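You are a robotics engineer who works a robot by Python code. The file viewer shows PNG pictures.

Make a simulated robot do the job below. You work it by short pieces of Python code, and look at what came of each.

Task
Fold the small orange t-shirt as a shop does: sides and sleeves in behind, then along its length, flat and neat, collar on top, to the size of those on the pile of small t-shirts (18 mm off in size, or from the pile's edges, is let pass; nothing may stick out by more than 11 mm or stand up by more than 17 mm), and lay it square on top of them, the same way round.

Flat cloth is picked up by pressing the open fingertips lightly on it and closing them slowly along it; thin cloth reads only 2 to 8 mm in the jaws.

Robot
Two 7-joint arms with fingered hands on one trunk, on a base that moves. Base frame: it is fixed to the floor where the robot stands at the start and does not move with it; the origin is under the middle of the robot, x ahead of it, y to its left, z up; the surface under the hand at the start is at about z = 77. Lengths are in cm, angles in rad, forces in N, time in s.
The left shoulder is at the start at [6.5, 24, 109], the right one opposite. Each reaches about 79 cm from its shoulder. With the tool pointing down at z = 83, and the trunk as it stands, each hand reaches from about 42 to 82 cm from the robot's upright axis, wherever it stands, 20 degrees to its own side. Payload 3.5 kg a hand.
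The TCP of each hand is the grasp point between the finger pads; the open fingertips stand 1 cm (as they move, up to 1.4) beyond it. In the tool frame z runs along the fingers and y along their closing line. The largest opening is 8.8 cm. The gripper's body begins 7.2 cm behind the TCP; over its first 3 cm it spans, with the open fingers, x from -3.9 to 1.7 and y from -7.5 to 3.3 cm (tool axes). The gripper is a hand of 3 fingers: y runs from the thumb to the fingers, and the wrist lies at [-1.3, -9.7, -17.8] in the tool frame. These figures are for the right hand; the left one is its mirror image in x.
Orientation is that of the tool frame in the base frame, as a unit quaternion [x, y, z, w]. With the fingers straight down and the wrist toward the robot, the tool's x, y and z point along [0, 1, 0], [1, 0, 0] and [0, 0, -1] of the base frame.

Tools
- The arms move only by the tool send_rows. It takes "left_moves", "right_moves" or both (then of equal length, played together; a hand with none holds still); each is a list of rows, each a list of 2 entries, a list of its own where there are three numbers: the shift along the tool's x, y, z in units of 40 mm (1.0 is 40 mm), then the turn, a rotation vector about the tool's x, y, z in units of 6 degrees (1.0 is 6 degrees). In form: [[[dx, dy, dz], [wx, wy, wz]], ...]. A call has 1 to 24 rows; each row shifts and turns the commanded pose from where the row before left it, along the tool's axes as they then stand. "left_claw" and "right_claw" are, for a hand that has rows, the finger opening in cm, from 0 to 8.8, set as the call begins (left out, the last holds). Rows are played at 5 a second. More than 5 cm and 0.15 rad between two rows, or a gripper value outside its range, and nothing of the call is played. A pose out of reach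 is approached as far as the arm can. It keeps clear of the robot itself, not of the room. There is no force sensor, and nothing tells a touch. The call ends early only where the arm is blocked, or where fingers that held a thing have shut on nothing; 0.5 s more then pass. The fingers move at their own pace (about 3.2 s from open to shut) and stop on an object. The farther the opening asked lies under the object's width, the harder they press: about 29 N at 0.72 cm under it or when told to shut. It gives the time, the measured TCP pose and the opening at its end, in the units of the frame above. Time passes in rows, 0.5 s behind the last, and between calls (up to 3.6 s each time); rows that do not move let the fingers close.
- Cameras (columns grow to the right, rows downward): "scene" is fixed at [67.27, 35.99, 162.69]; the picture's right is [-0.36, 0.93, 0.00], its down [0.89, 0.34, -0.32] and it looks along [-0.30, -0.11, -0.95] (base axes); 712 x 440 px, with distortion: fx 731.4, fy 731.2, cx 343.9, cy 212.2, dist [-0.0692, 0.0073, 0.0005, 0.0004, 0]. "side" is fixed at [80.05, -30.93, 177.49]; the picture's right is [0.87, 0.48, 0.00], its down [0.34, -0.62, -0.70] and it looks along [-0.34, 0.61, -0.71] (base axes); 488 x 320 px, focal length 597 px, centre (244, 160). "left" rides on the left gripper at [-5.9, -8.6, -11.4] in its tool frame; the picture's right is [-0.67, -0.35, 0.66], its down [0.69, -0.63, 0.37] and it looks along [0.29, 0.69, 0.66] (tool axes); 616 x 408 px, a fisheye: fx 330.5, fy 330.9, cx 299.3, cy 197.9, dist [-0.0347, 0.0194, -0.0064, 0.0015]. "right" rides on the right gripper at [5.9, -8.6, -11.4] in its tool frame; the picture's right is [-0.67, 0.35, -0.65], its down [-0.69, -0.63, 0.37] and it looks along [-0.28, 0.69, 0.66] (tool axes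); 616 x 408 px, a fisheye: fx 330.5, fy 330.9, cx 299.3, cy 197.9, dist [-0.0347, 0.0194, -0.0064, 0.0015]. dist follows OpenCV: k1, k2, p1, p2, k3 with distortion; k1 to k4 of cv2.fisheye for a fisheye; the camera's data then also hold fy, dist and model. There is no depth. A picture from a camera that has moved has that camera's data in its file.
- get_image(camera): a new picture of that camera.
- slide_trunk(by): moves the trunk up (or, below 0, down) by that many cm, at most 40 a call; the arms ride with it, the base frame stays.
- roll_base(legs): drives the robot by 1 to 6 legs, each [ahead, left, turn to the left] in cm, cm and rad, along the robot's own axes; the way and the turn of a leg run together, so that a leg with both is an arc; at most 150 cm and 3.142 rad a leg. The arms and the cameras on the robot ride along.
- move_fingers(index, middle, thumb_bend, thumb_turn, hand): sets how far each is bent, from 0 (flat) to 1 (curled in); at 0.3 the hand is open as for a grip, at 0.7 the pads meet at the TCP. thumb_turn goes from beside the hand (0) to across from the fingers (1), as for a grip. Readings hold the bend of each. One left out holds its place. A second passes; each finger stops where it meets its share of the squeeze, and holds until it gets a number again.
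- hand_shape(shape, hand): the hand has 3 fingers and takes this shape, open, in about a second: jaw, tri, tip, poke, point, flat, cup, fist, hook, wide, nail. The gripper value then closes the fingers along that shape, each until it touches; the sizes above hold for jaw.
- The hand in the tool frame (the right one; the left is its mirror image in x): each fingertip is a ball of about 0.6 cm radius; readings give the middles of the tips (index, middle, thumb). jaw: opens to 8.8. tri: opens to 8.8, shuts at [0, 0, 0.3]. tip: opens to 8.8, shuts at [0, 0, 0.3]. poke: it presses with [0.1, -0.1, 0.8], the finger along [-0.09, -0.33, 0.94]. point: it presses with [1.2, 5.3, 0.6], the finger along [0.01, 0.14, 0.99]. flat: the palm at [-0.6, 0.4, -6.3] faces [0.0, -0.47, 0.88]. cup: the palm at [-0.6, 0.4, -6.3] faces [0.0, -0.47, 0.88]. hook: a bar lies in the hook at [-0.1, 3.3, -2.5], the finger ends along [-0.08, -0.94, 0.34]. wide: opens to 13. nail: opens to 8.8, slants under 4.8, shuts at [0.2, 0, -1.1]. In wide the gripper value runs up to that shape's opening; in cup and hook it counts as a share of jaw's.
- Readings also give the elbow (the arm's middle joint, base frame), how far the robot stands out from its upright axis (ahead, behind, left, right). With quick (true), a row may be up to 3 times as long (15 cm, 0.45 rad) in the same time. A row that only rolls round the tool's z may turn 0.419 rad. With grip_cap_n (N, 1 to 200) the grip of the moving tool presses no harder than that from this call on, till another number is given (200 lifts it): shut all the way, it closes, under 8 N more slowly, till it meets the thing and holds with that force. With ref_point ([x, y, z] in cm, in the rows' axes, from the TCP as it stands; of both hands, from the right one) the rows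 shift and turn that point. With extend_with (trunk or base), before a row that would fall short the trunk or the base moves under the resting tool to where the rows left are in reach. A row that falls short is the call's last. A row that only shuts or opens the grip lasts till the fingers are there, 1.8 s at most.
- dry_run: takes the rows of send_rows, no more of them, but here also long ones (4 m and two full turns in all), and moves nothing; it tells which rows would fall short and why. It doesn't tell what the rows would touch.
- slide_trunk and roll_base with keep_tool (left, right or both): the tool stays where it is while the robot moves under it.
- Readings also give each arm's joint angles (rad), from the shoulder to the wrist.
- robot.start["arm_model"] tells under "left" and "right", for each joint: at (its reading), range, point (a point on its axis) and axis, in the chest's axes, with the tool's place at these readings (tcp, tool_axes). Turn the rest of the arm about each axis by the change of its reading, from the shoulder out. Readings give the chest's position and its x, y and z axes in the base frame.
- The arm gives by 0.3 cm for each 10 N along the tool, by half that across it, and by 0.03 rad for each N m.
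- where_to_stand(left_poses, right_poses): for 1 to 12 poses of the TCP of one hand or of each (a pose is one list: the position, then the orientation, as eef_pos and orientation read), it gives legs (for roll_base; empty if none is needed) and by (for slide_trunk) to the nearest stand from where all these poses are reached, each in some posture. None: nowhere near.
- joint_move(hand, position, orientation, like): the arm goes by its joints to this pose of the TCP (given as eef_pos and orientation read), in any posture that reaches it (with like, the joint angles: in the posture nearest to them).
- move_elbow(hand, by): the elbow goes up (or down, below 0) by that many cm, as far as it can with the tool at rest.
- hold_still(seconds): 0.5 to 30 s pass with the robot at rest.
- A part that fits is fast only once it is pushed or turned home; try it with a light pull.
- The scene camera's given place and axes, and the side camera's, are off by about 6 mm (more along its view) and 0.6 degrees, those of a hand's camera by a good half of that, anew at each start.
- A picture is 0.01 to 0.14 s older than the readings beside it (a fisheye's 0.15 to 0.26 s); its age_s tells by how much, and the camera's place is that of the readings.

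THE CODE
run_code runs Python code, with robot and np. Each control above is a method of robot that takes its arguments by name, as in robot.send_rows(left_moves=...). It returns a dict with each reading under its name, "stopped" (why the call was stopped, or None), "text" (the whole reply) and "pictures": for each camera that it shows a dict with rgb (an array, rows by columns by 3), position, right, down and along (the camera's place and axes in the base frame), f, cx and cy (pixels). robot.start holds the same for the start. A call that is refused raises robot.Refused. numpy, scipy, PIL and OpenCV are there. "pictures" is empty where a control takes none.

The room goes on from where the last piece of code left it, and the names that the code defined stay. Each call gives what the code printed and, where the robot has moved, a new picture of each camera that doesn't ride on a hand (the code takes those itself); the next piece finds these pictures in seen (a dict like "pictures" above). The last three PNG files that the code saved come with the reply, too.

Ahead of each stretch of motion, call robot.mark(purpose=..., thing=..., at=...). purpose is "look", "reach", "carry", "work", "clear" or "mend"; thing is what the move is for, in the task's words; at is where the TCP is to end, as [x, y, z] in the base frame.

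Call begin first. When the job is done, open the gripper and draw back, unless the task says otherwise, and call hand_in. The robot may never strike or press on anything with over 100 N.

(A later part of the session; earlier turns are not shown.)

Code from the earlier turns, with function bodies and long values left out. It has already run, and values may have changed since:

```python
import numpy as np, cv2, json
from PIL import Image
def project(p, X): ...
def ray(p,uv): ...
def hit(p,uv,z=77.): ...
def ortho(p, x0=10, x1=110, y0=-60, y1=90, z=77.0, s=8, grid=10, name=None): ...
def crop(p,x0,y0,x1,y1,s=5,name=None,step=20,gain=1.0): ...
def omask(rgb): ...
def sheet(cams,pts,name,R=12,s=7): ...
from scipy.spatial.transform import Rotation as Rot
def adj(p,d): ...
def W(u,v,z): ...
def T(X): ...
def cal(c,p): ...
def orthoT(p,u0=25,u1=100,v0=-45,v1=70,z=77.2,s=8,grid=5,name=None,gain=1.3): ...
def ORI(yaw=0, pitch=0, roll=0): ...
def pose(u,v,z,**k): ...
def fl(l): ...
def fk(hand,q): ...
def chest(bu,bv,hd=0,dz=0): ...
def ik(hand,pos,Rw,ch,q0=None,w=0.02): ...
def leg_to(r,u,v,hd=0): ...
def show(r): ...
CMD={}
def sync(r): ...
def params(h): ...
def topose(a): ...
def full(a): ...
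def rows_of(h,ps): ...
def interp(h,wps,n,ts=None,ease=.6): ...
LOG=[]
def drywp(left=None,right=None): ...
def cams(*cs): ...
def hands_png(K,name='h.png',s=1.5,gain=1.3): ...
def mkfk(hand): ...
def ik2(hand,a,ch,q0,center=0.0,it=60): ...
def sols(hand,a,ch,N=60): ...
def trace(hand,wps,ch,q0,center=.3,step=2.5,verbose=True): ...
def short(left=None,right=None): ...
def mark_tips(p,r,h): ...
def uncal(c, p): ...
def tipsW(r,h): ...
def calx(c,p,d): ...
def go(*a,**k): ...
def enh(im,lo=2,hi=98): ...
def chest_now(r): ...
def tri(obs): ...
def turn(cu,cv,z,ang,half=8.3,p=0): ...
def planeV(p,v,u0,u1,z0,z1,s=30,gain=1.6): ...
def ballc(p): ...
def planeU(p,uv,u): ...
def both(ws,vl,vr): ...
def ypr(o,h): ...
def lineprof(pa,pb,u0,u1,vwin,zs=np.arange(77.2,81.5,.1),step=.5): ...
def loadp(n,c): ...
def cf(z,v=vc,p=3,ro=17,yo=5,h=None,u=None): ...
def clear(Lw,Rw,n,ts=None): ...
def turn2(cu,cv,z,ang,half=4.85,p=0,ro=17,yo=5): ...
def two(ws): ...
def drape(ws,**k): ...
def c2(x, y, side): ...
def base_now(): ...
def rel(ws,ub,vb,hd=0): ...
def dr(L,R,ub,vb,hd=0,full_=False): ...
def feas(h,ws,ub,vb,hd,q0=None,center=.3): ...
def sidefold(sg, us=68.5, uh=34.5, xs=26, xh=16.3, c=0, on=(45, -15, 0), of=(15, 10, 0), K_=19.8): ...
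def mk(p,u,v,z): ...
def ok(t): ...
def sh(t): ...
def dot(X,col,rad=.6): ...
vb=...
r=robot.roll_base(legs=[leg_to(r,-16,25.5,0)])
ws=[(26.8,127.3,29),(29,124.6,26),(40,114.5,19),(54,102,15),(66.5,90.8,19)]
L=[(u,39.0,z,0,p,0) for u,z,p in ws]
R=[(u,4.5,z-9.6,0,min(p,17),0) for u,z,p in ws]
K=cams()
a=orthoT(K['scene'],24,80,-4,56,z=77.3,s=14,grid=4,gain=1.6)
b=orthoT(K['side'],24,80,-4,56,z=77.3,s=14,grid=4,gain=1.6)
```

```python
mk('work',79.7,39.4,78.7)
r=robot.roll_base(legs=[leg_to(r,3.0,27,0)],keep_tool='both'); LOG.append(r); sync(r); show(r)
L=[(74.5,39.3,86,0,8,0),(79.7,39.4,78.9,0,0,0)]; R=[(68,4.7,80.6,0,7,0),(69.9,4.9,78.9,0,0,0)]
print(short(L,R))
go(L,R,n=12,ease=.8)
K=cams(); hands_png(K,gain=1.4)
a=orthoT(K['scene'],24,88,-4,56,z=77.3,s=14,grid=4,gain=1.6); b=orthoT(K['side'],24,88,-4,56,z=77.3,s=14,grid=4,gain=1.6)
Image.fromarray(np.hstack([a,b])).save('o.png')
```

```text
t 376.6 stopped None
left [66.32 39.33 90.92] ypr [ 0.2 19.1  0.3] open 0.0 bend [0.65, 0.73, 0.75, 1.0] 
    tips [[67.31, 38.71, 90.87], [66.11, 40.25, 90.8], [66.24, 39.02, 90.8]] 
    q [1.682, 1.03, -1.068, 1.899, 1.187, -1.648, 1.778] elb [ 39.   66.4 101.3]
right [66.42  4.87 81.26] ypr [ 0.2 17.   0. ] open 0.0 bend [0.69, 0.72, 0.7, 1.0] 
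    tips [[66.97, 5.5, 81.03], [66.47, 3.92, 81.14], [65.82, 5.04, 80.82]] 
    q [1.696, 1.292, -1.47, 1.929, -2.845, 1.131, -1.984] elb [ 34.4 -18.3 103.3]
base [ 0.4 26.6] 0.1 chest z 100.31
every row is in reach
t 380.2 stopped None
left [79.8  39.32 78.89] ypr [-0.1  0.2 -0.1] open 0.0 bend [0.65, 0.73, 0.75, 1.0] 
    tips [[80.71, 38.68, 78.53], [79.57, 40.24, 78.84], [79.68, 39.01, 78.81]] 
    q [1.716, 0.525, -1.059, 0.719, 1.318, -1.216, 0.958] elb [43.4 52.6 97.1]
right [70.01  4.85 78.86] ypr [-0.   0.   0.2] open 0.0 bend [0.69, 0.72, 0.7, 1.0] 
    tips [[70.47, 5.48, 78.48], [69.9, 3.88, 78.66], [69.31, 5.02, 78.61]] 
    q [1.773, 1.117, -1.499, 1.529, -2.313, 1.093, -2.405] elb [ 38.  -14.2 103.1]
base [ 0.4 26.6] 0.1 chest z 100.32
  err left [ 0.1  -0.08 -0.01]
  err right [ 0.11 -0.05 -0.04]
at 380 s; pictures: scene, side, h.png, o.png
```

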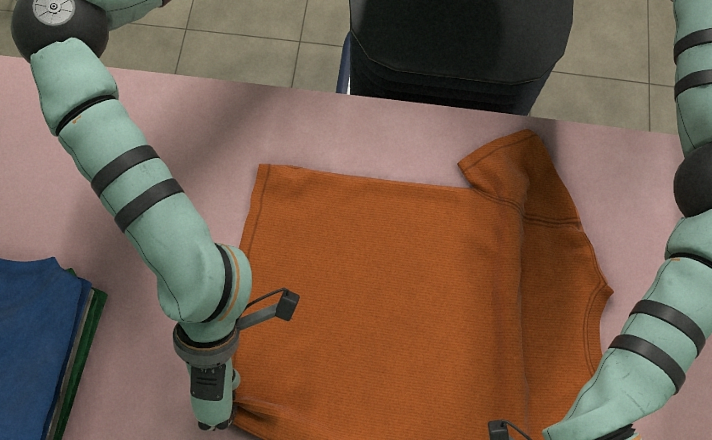

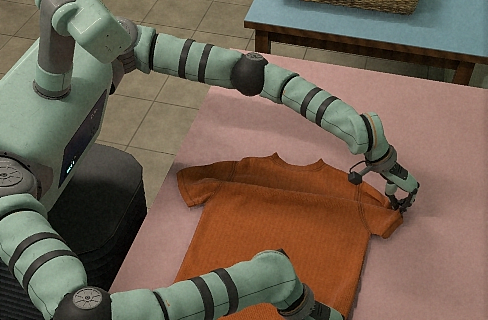

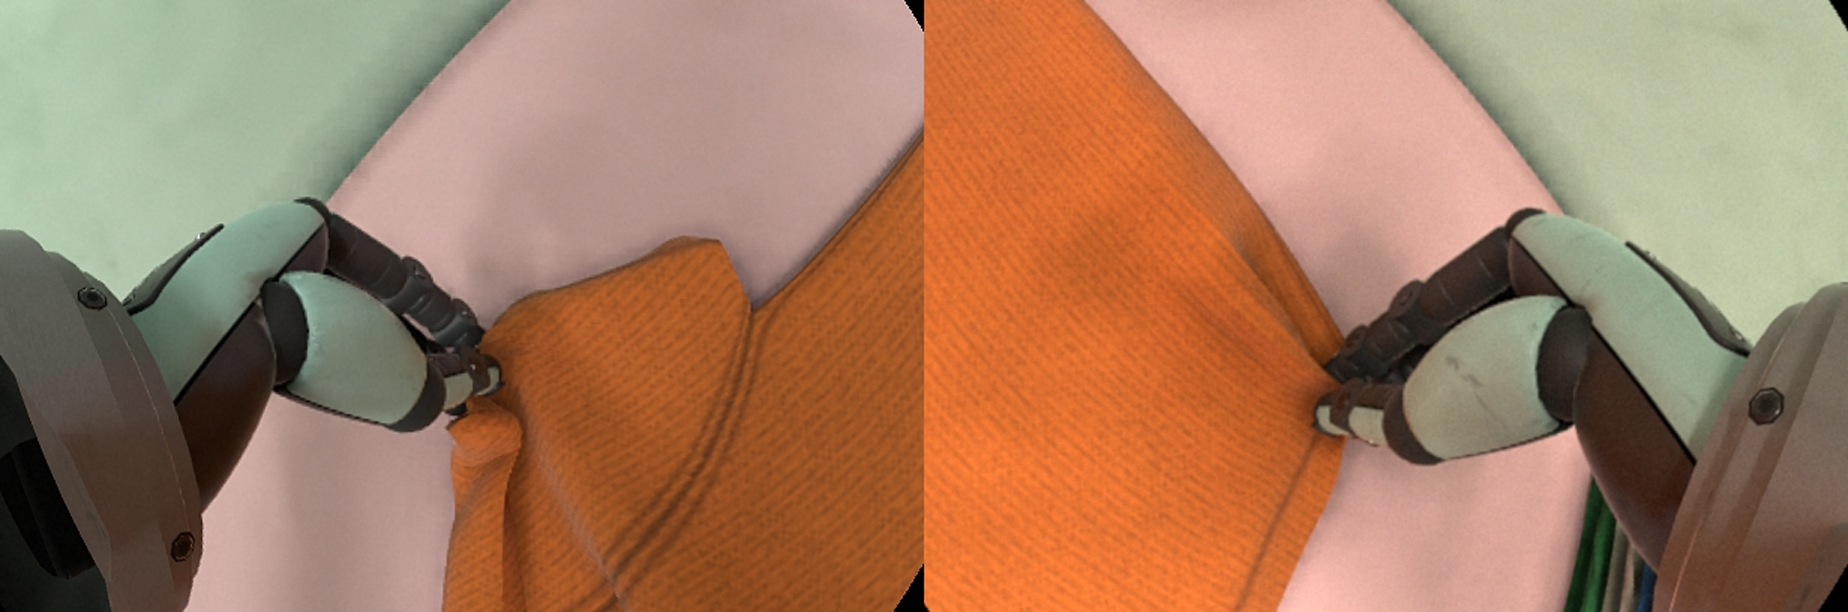

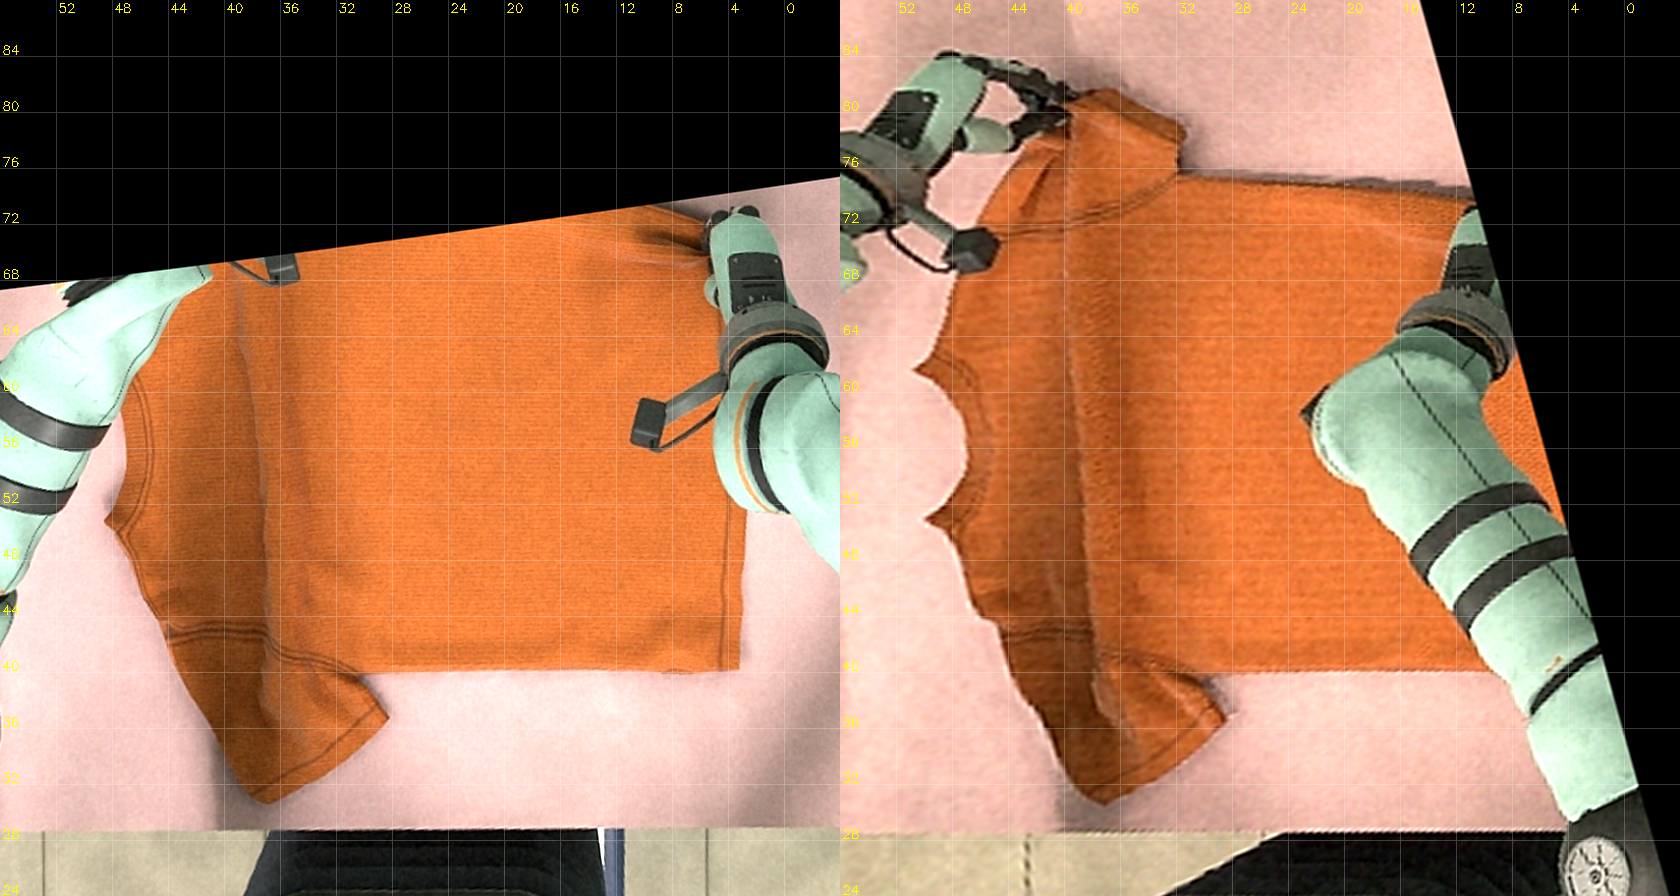

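```python
mk('reach',56.5,46,78.1)
go([(80.8,39.4,79.0,0,0,0),(81.8,39.6,80.0,0,0,0),(81.5,40.2,84,0,0,0)],None,n=8,ease=.3,ts=[0,.4,.7,1],left_claw=8.8)
L=[(72,43.5,86.5,0,0,0),(59,45.8,83,0,0,0),(56.5,46,77.95,0,0,0)]
print(short(L))
go(L,None,n=14,ease=.8)
K=cams('scene','side','left')
a=orthoT(K['scene'],24,88,-4,56,z=77.3,s=14,grid=4,gain=1.6); b=orthoT(K['side'],24,88,-4,56,z=77.3,s=14,grid=4,gain=1.6)
Image.fromarray(np.hstack([a,b])).save('o.png'); Image.fromarray(crop(K['left'],0,0,616,408,s=2,gain=1.4,step=0)).save('h.png')
```

```text
t 381.8 stopped None
left [81.85 39.37 79.46] ypr [-0.1  0.1 -0.1] open 8.12 bend [0.3, 0.3, 0.34, 0.98] 
    tips [[86.87, 38.85, 79.3], [86.87, 40.33, 79.13], [76.73, 39.34, 79.4]] 
    q [1.848, 0.291, -0.997, 0.154, 1.381, -1.063, 0.583] elb [43.1 44.8 99.4]
right [70.02  4.85 78.85] ypr [-0. -0.  0.] open 0.0 bend [0.69, 0.72, 0.7, 1.0] 
    tips [[70.48, 5.48, 78.47], [69.91, 3.88, 78.65], [69.32, 5.02, 78.6]] 
    q [1.772, 1.115, -1.499, 1.529, -2.313, 1.093, -2.405] elb [ 37.9 -14.1 103.2]
base [ 0.4 26.6] 0.1 chest z 100.35
  err left [ 0.35 -0.83 -4.54]
!! ['left hand out of reach, approached as far as the arm can: row 5 (row 5: the arm is stretched; short by 0.4 cm and 0.0 rad)']
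every row is in reach
t 385.3 stopped None
left [56.03 46.14 78.13] ypr [-0.1  0.3 -0. ] open 8.14 bend [0.3, 0.29, 0.34, 0.98] 
    tips [[61.05, 45.63, 77.99], [61.1, 47.12, 77.87], [50.91, 46.11, 78.05]] 
    q [1.421, 1.264, -1.117, 2.154, 1.293, -1.539, 1.778] elb [33.2 73.1 98.7]
right [70.    4.89 78.9 ] ypr [-0. -0.  0.] open 0.0 bend [0.69, 0.72, 0.7, 1.0] 
    tips [[70.46, 5.52, 78.52], [69.89, 3.92, 78.7], [69.3, 5.07, 78.65]] 
    q [1.772, 1.115, -1.499, 1.525, -2.311, 1.093, -2.407] elb [ 38.1 -14.1 103.1]
base [ 0.4 26.6] 0.1 chest z 100.35
  err left [-0.47  0.14  0.18]
at 386 s; pictures: scene, side, o.png, h.png
```

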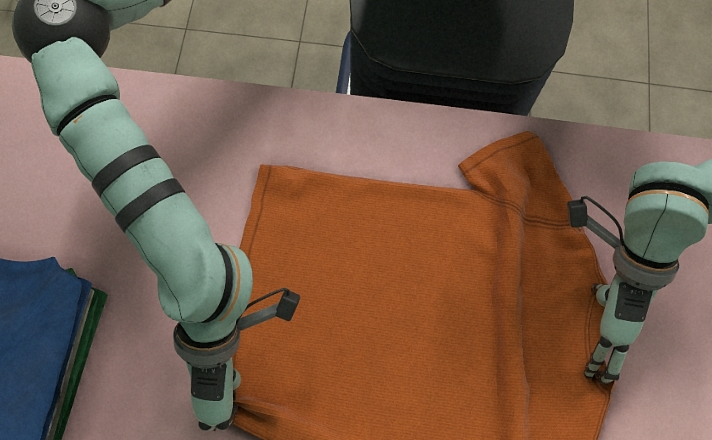

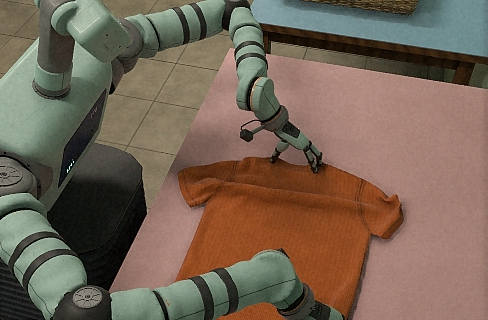

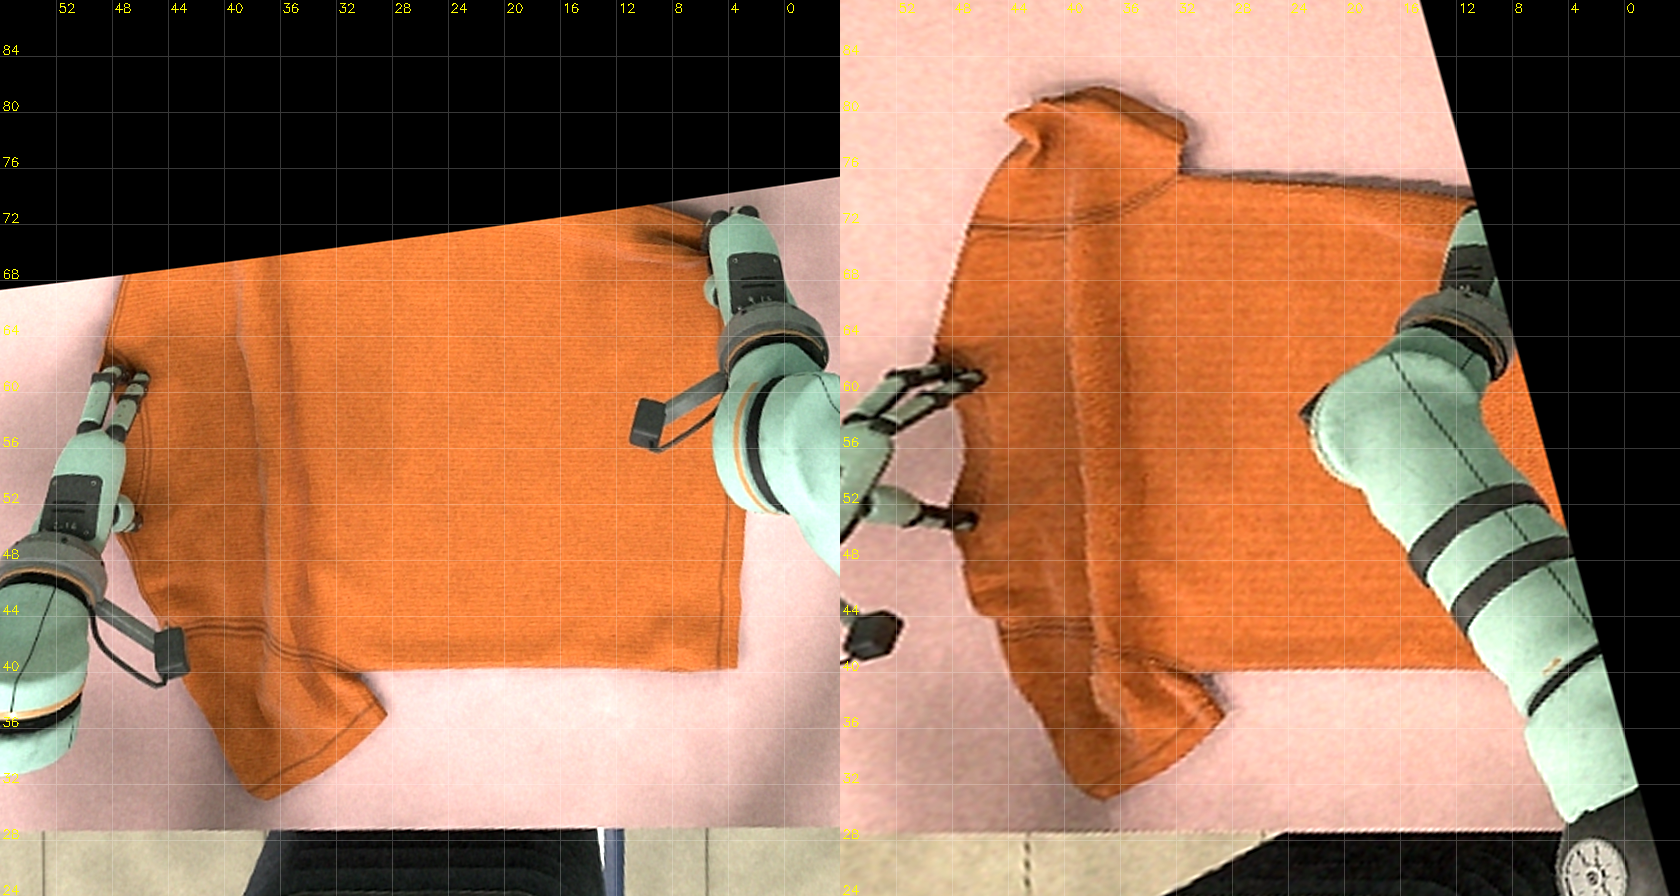

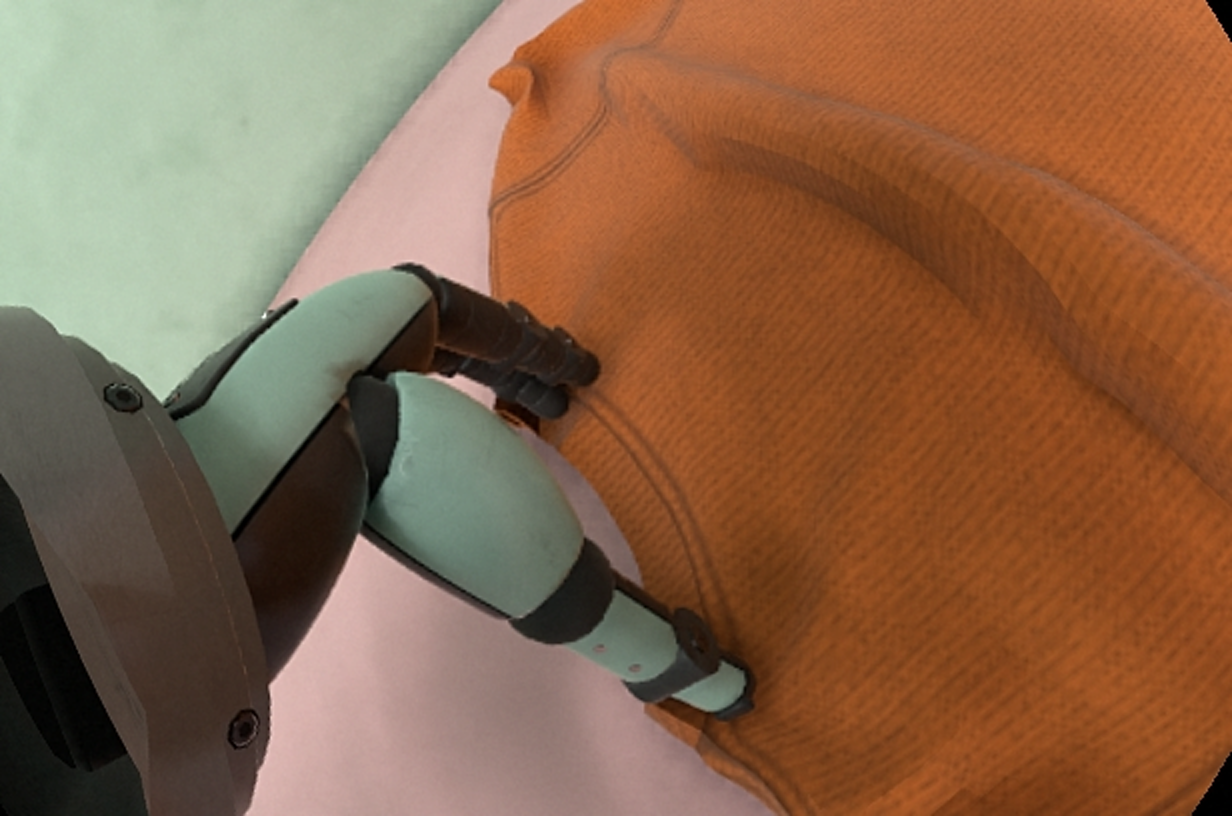

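```python
mk('work',56.5,50.2,78.1)
go([(56.55,46.3,77.9,0,1.1,0),(57.0,50.1,77.9,-3.5,1.1,0)],None,n=10,ease=.8)
K=cams('scene','side','left')
a=orthoT(K['scene'],24,88,-4,58,z=77.3,s=13,grid=4,gain=1.6); b=orthoT(K['side'],24,88,-4,58,z=77.3,s=13,grid=4,gain=1.6)
Image.fromarray(np.hstack([a,b])).save('o.png'); Image.fromarray(crop(K['left'],0,0,616,408,s=2,gain=1.4,step=0)).save('h.png')
```

```text
t 389.1 stopped None
left [56.51 50.2  78.1 ] ypr [-3.2  1.1 -0. ] open 7.82 bend [0.3, 0.3, 0.38, 0.97] 
    tips [[61.5, 49.42, 78.02], [61.53, 50.83, 77.89], [51.82, 50.47, 77.87]] 
    q [1.344, 1.391, -1.073, 2.142, 1.257, -1.344, 1.569] elb [30.  75.5 99.7]
right [70.    4.89 78.88] ypr [-0. -0.  0.] open 0.0 bend [0.69, 0.72, 0.7, 1.0] 
    tips [[70.46, 5.52, 78.5], [69.89, 3.92, 78.68], [69.3, 5.07, 78.63]] 
    q [1.772, 1.114, -1.499, 1.524, -2.311, 1.091, -2.409] elb [ 38.1 -14.1 103.1]
base [ 0.4 26.6] 0.1 chest z 100.34
  err left [-0.49  0.1   0.2 ]
at 390 s; pictures: scene, side, o.png, h.png
```

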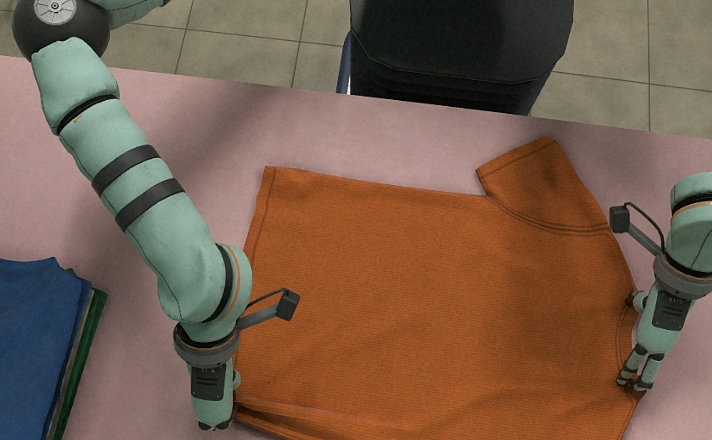

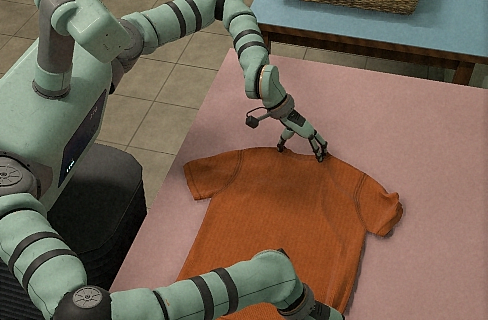

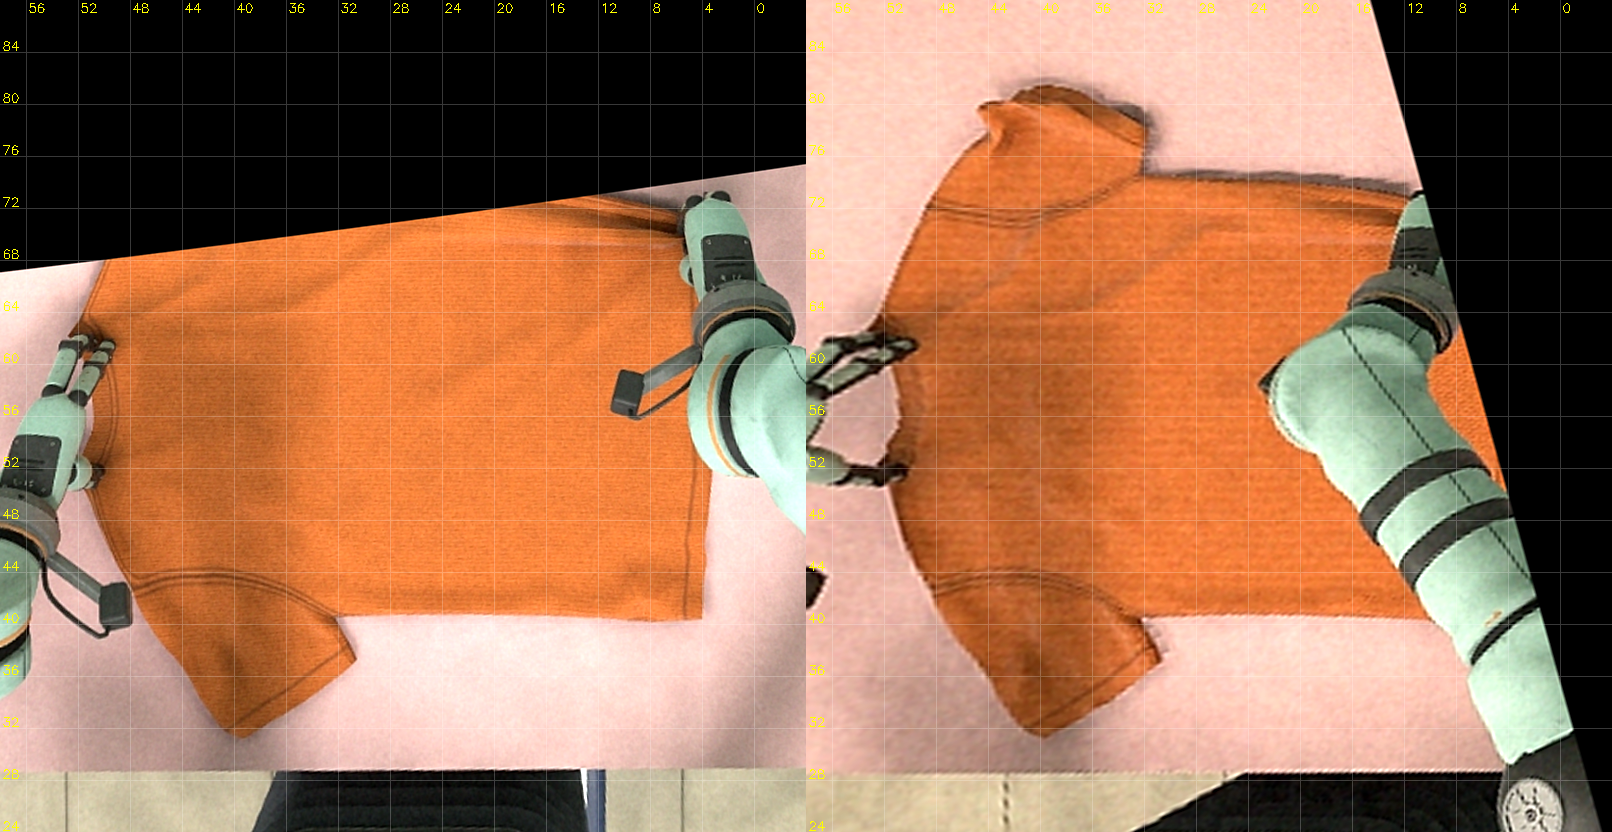

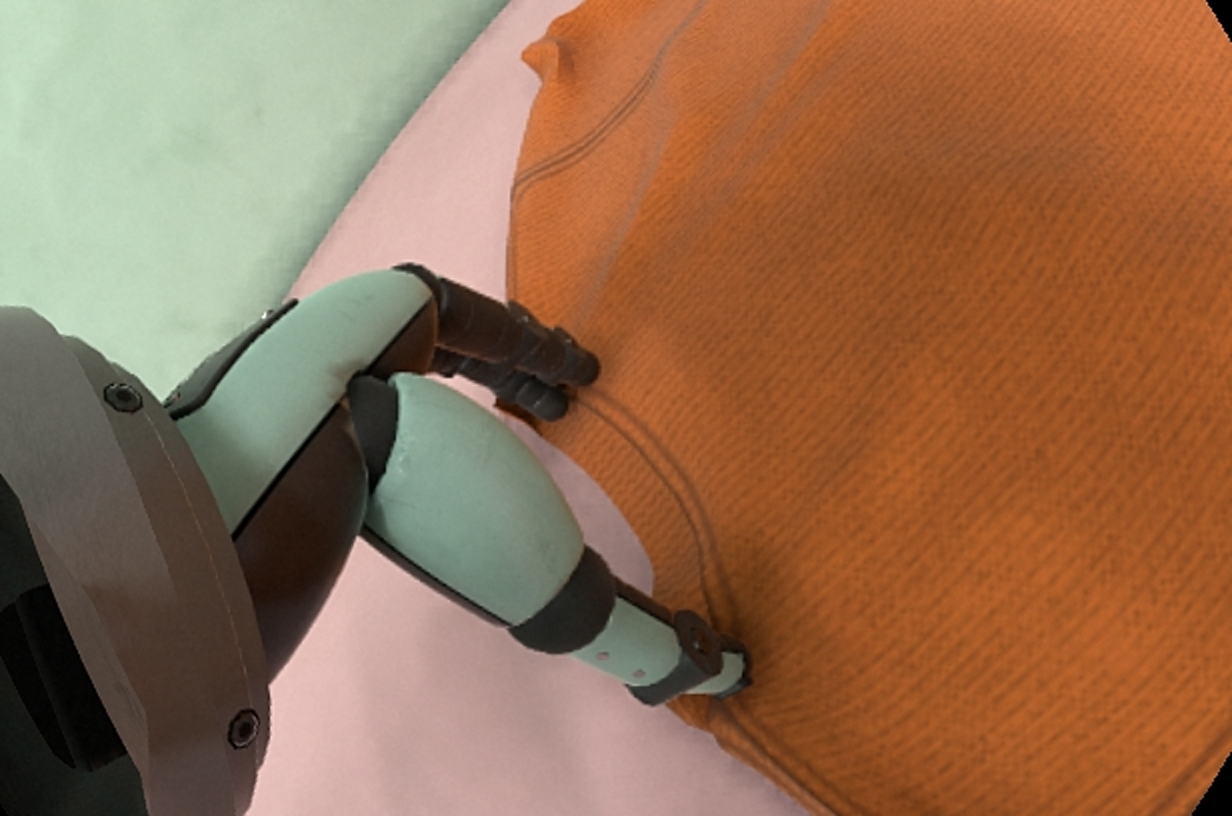

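```python
mk('reach',76,41,83)
go([(57,50.1,81.5,-3,1,0)],None,n=4,ease=.5)
sync_h=lambda h: CMD.__setitem__(h,(np.array(r[h+'_eef_pos'],float),Rot.from_quat(r[h+'_orientation']).as_matrix()))
sync_h('left')
L=[(65,46.5,85,0,2,0),(76.5,41,83.5,0,5,0)]
print(short(L))
go(L,None,n=11,ease=.7,left_claw=3.6)
K=cams('scene','side','left')
a=orthoT(K['left'],64,90,26,54,z=77.8,s=28,grid=2,gain=1.5); b=orthoT(K['side'],64,90,26,54,z=77.8,s=28,grid=2,gain=1.6)
Image.fromarray(np.hstack([a,b])).save('o.png'); Image.fromarray(crop(K['left'],200,120,560,408,s=4,gain=1.5,step=20)).save('h.png')
```

```text
t 392.6 stopped None
left [56.7  50.27 81.51] ypr [-3.1  1.1 -0. ] open 8.1 bend [0.3, 0.3, 0.34, 0.97] 
    tips [[61.69, 49.49, 81.43], [61.72, 50.9, 81.3], [51.73, 50.61, 81.36]] 
    q [1.414, 1.422, -1.044, 2.147, 1.377, -1.395, 1.548] elb [ 29.9  75.6 101.3]
right [70.01  4.91 78.88] ypr [-0. -0.  0.] open 0.0 bend [0.69, 0.72, 0.7, 1.0] 
    tips [[70.47, 5.54, 78.5], [69.9, 3.94, 78.68], [69.31, 5.08, 78.63]] 
    q [1.772, 1.114, -1.499, 1.525, -2.311, 1.093, -2.407] elb [ 38.1 -14.1 103.1]
base [ 0.4 26.6] 0.1 chest z 100.34
  err left [-0.3   0.17  0.01]
every row is in reach
t 395.7 stopped None
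left [76.51 40.95 83.53] ypr [0.1 5.  0.1] open 3.6 bend [0.54, 0.53, 0.52, 1.0] 
    tips [[78.86, 40.49, 83.41], [78.96, 41.84, 83.44], [74.15, 40.93, 83.12]] 
    q [1.681, 0.763, -1.068, 1.182, 1.288, -1.353, 1.229] elb [42.1 59.6 98.4]
right [70.01  4.87 78.88] ypr [-0. -0.  0.] open 0.0 bend [0.69, 0.72, 0.7, 1.0] 
    tips [[70.47, 5.5, 78.5], [69.9, 3.9, 78.68], [69.31, 5.04, 78.63]] 
    q [1.772, 1.117, -1.499, 1.529, -2.313, 1.093, -2.405] elb [ 37.9 -14.1 103.2]
base [ 0.4 26.6] 0.1 chest z 100.34
  err left [ 0.01 -0.05  0.03]
at 396 s; pictures: scene, side, o.png, h.png
```

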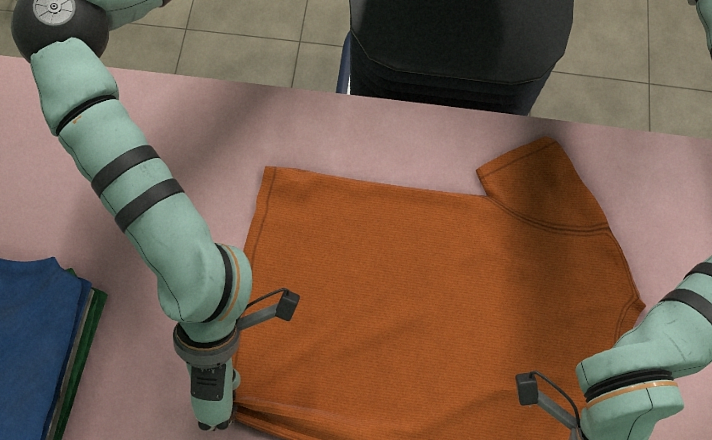

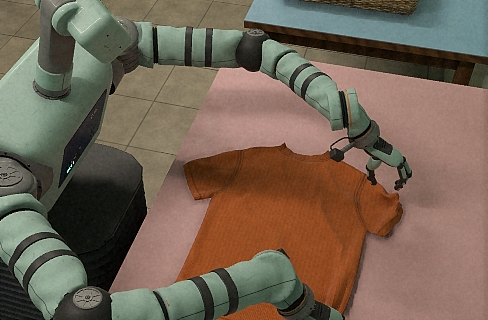

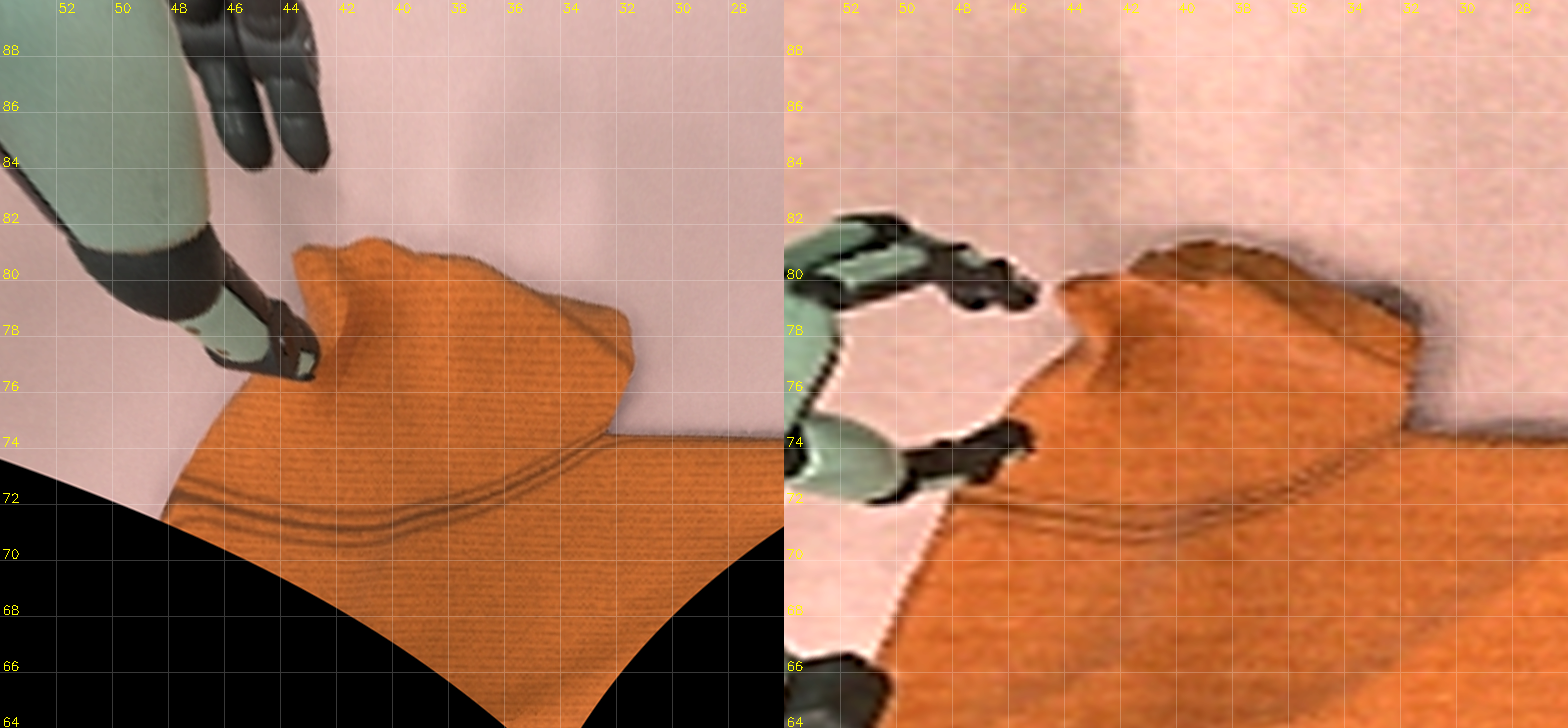

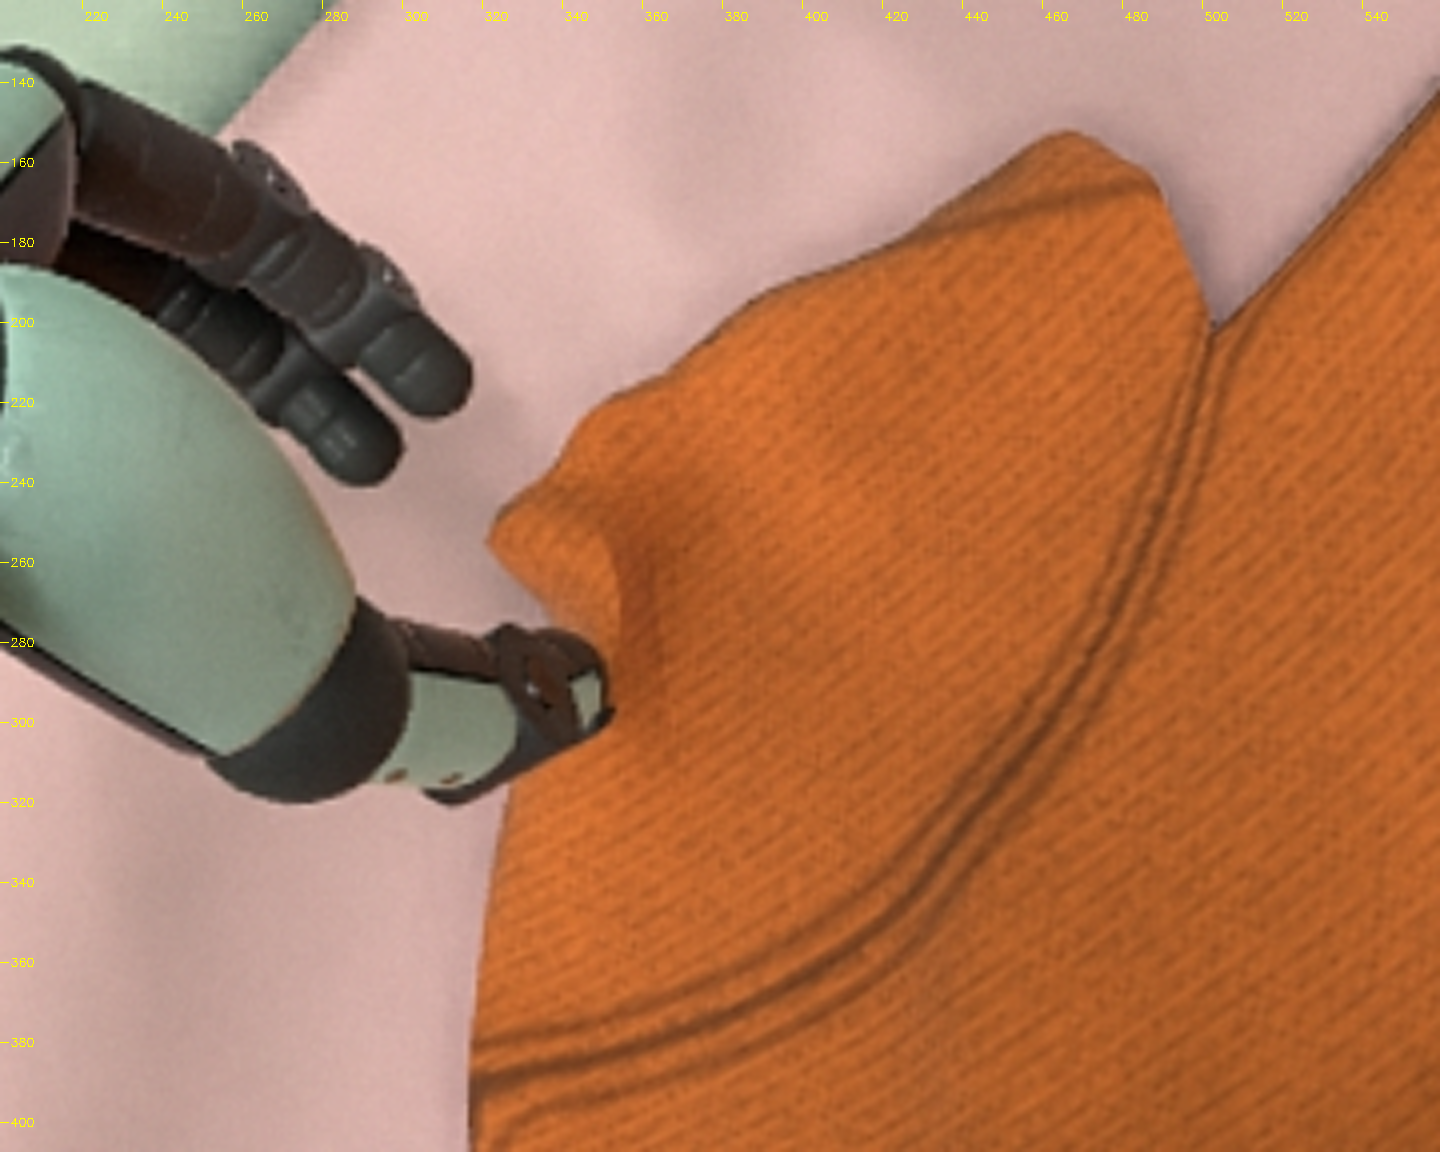

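```python
L=[(79,41,81,0,-1,0),(79.3,41,77.93,0,-2.5,0)]
print(short(L)); mk('reach',79.3,41,78.1)
go(L,None,n=8,ease=.9)
K=cams('left'); a=crop(K['left'],200,120,500,408,s=3,gain=1.5,step=20)
go([(77.5,41,77.98,0,-1.5,0)],None,n=7,ease=0,hold=4,left_claw=0)
K=cams('left','side'); b=crop(K['left'],200,120,500,408,s=3,gain=1.5,step=20)
Image.fromarray(np.hstack([a,b])).save('h.png')
```

```text
every row is in reach
t 397.7 stopped None
left [79.48 40.93 78.16] ypr [ 0.3 -2.3  0.2] open 3.64 bend [0.54, 0.54, 0.52, 1.0] 
    tips [[81.8, 40.48, 77.74], [81.89, 41.83, 77.76], [77.08, 40.89, 78.06]] 
    q [1.71, 0.524, -1.045, 0.665, 1.361, -1.239, 0.901] elb [43.4 52.6 97.1]
right [69.97  4.85 78.9 ] ypr [-0. -0.  0.] open 0.0 bend [0.69, 0.72, 0.7, 1.0] 
    tips [[70.43, 5.48, 78.52], [69.86, 3.88, 78.7], [69.27, 5.02, 78.65]] 
    q [1.772, 1.115, -1.499, 1.527, -2.313, 1.093, -2.405] elb [ 38.1 -14.1 103.1]
base [ 0.4 26.6] 0.1 chest z 100.37
  err left [ 0.18 -0.07  0.23]
t 400.2 stopped None
left [77.57 40.88 78.23] ypr [ 0.3 -1.8  0.2] open 0.0 bend [0.68, 0.71, 0.7, 1.0] 
    tips [[77.93, 40.28, 77.74], [77.55, 41.74, 77.82], [76.68, 40.92, 77.85]] 
    q [1.676, 0.635, -1.1, 0.911, 1.361, -1.283, 1.065] elb [42.9 56.1 96.9]
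right [69.99  4.85 78.88] ypr [-0. -0.  0.] open 0.0 bend [0.69, 0.72, 0.7, 1.0] 
    tips [[70.45, 5.48, 78.5], [69.87, 3.88, 78.68], [69.29, 5.02, 78.63]] 
    q [1.772, 1.115, -1.499, 1.527, -2.311, 1.093, -2.407] elb [ 38.1 -14.1 103.1]
base [ 0.4 26.6] 0.1 chest z 100.32
  err left [ 0.07 -0.12  0.25]
at 400 s; pictures: scene, side, h.png
```

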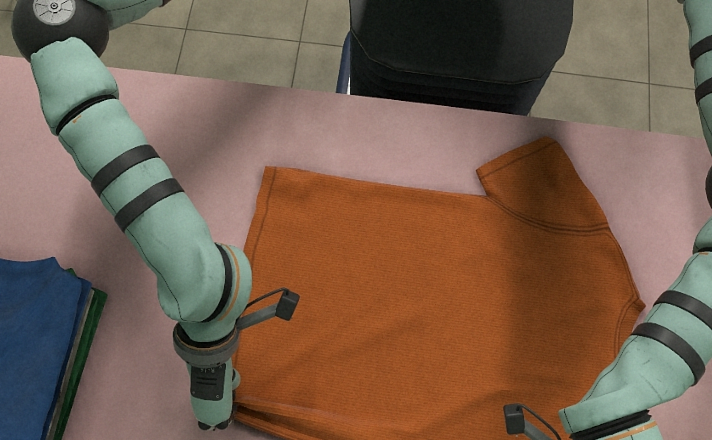

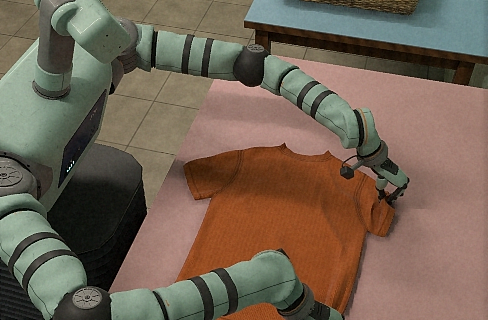

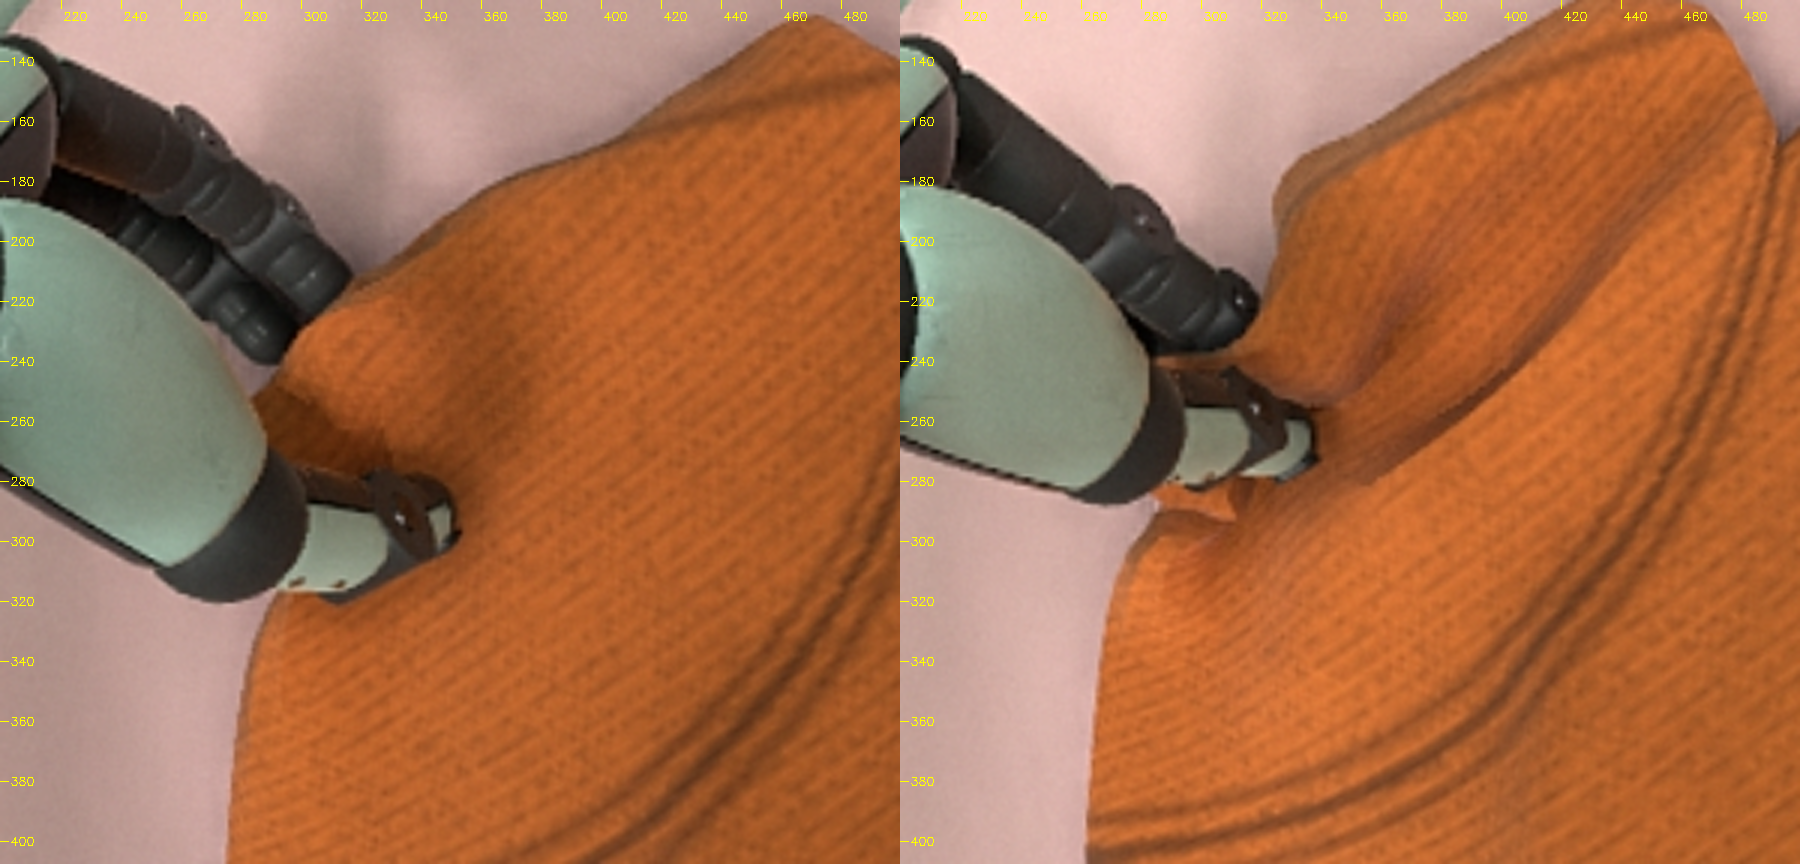

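```python
L=[(76.5,41,80.3,0,0,0),(72,41.1,84.7,0,0,0),(67,41.1,87.6,0,0,0),(62,41.1,84,0,0,0),(57.6,41.1,79.9,0,0,0)]
R=[(69.8,4.9,79.3,0,0,0),(68.7,4.9,80.5,0,0,0),(67.2,4.9,81.1,0,0,0),(65.8,4.9,80.5,0,0,0),(64.7,4.9,79.6,0,0,0)]
print(short(L,R)); mk('work',56.4,41.1,79.3)
go(L,R,n=20,ease=.6)
K=cams(); hands_png(K,gain=1.4)
a=orthoT(K['scene'],24,80,-4,58,z=77.9,s=13,grid=2,gain=1.6); b=orthoT(K['side'],24,80,-4,58,z=77.9,s=13,grid=2,gain=1.6)
Image.fromarray(np.hstack([a,b])).save('o.png')
```

```text
every row is in reach
t 404.7 stopped None
left [57.51 41.03 79.91] ypr [ 0.3 -0.3  0. ] open 0.0 bend [0.68, 0.71, 0.7, 1.0] 
    tips [[57.88, 40.42, 79.43], [57.42, 41.99, 79.49], [56.63, 41.06, 79.5]] 
    q [1.552, 1.101, -1.161, 2.063, 1.386, -1.67, 1.876] elb [37.  69.1 99. ]
right [64.7   4.94 79.58] ypr [-0. -0.  0.] open 0.0 bend [0.69, 0.72, 0.7, 1.0] 
    tips [[65.16, 5.57, 79.2], [64.59, 3.97, 79.38], [64.0, 5.11, 79.33]] 
    q [1.777, 1.243, -1.51, 1.796, -2.412, 1.166, -2.272] elb [ 35.5 -16.9 104.5]
base [ 0.4 26.6] 0.1 chest z 100.4
  err left [-0.09 -0.07  0.01]
  err right [ 0.    0.04 -0.02]
at 405 s; pictures: scene, side, h.png, o.png
```

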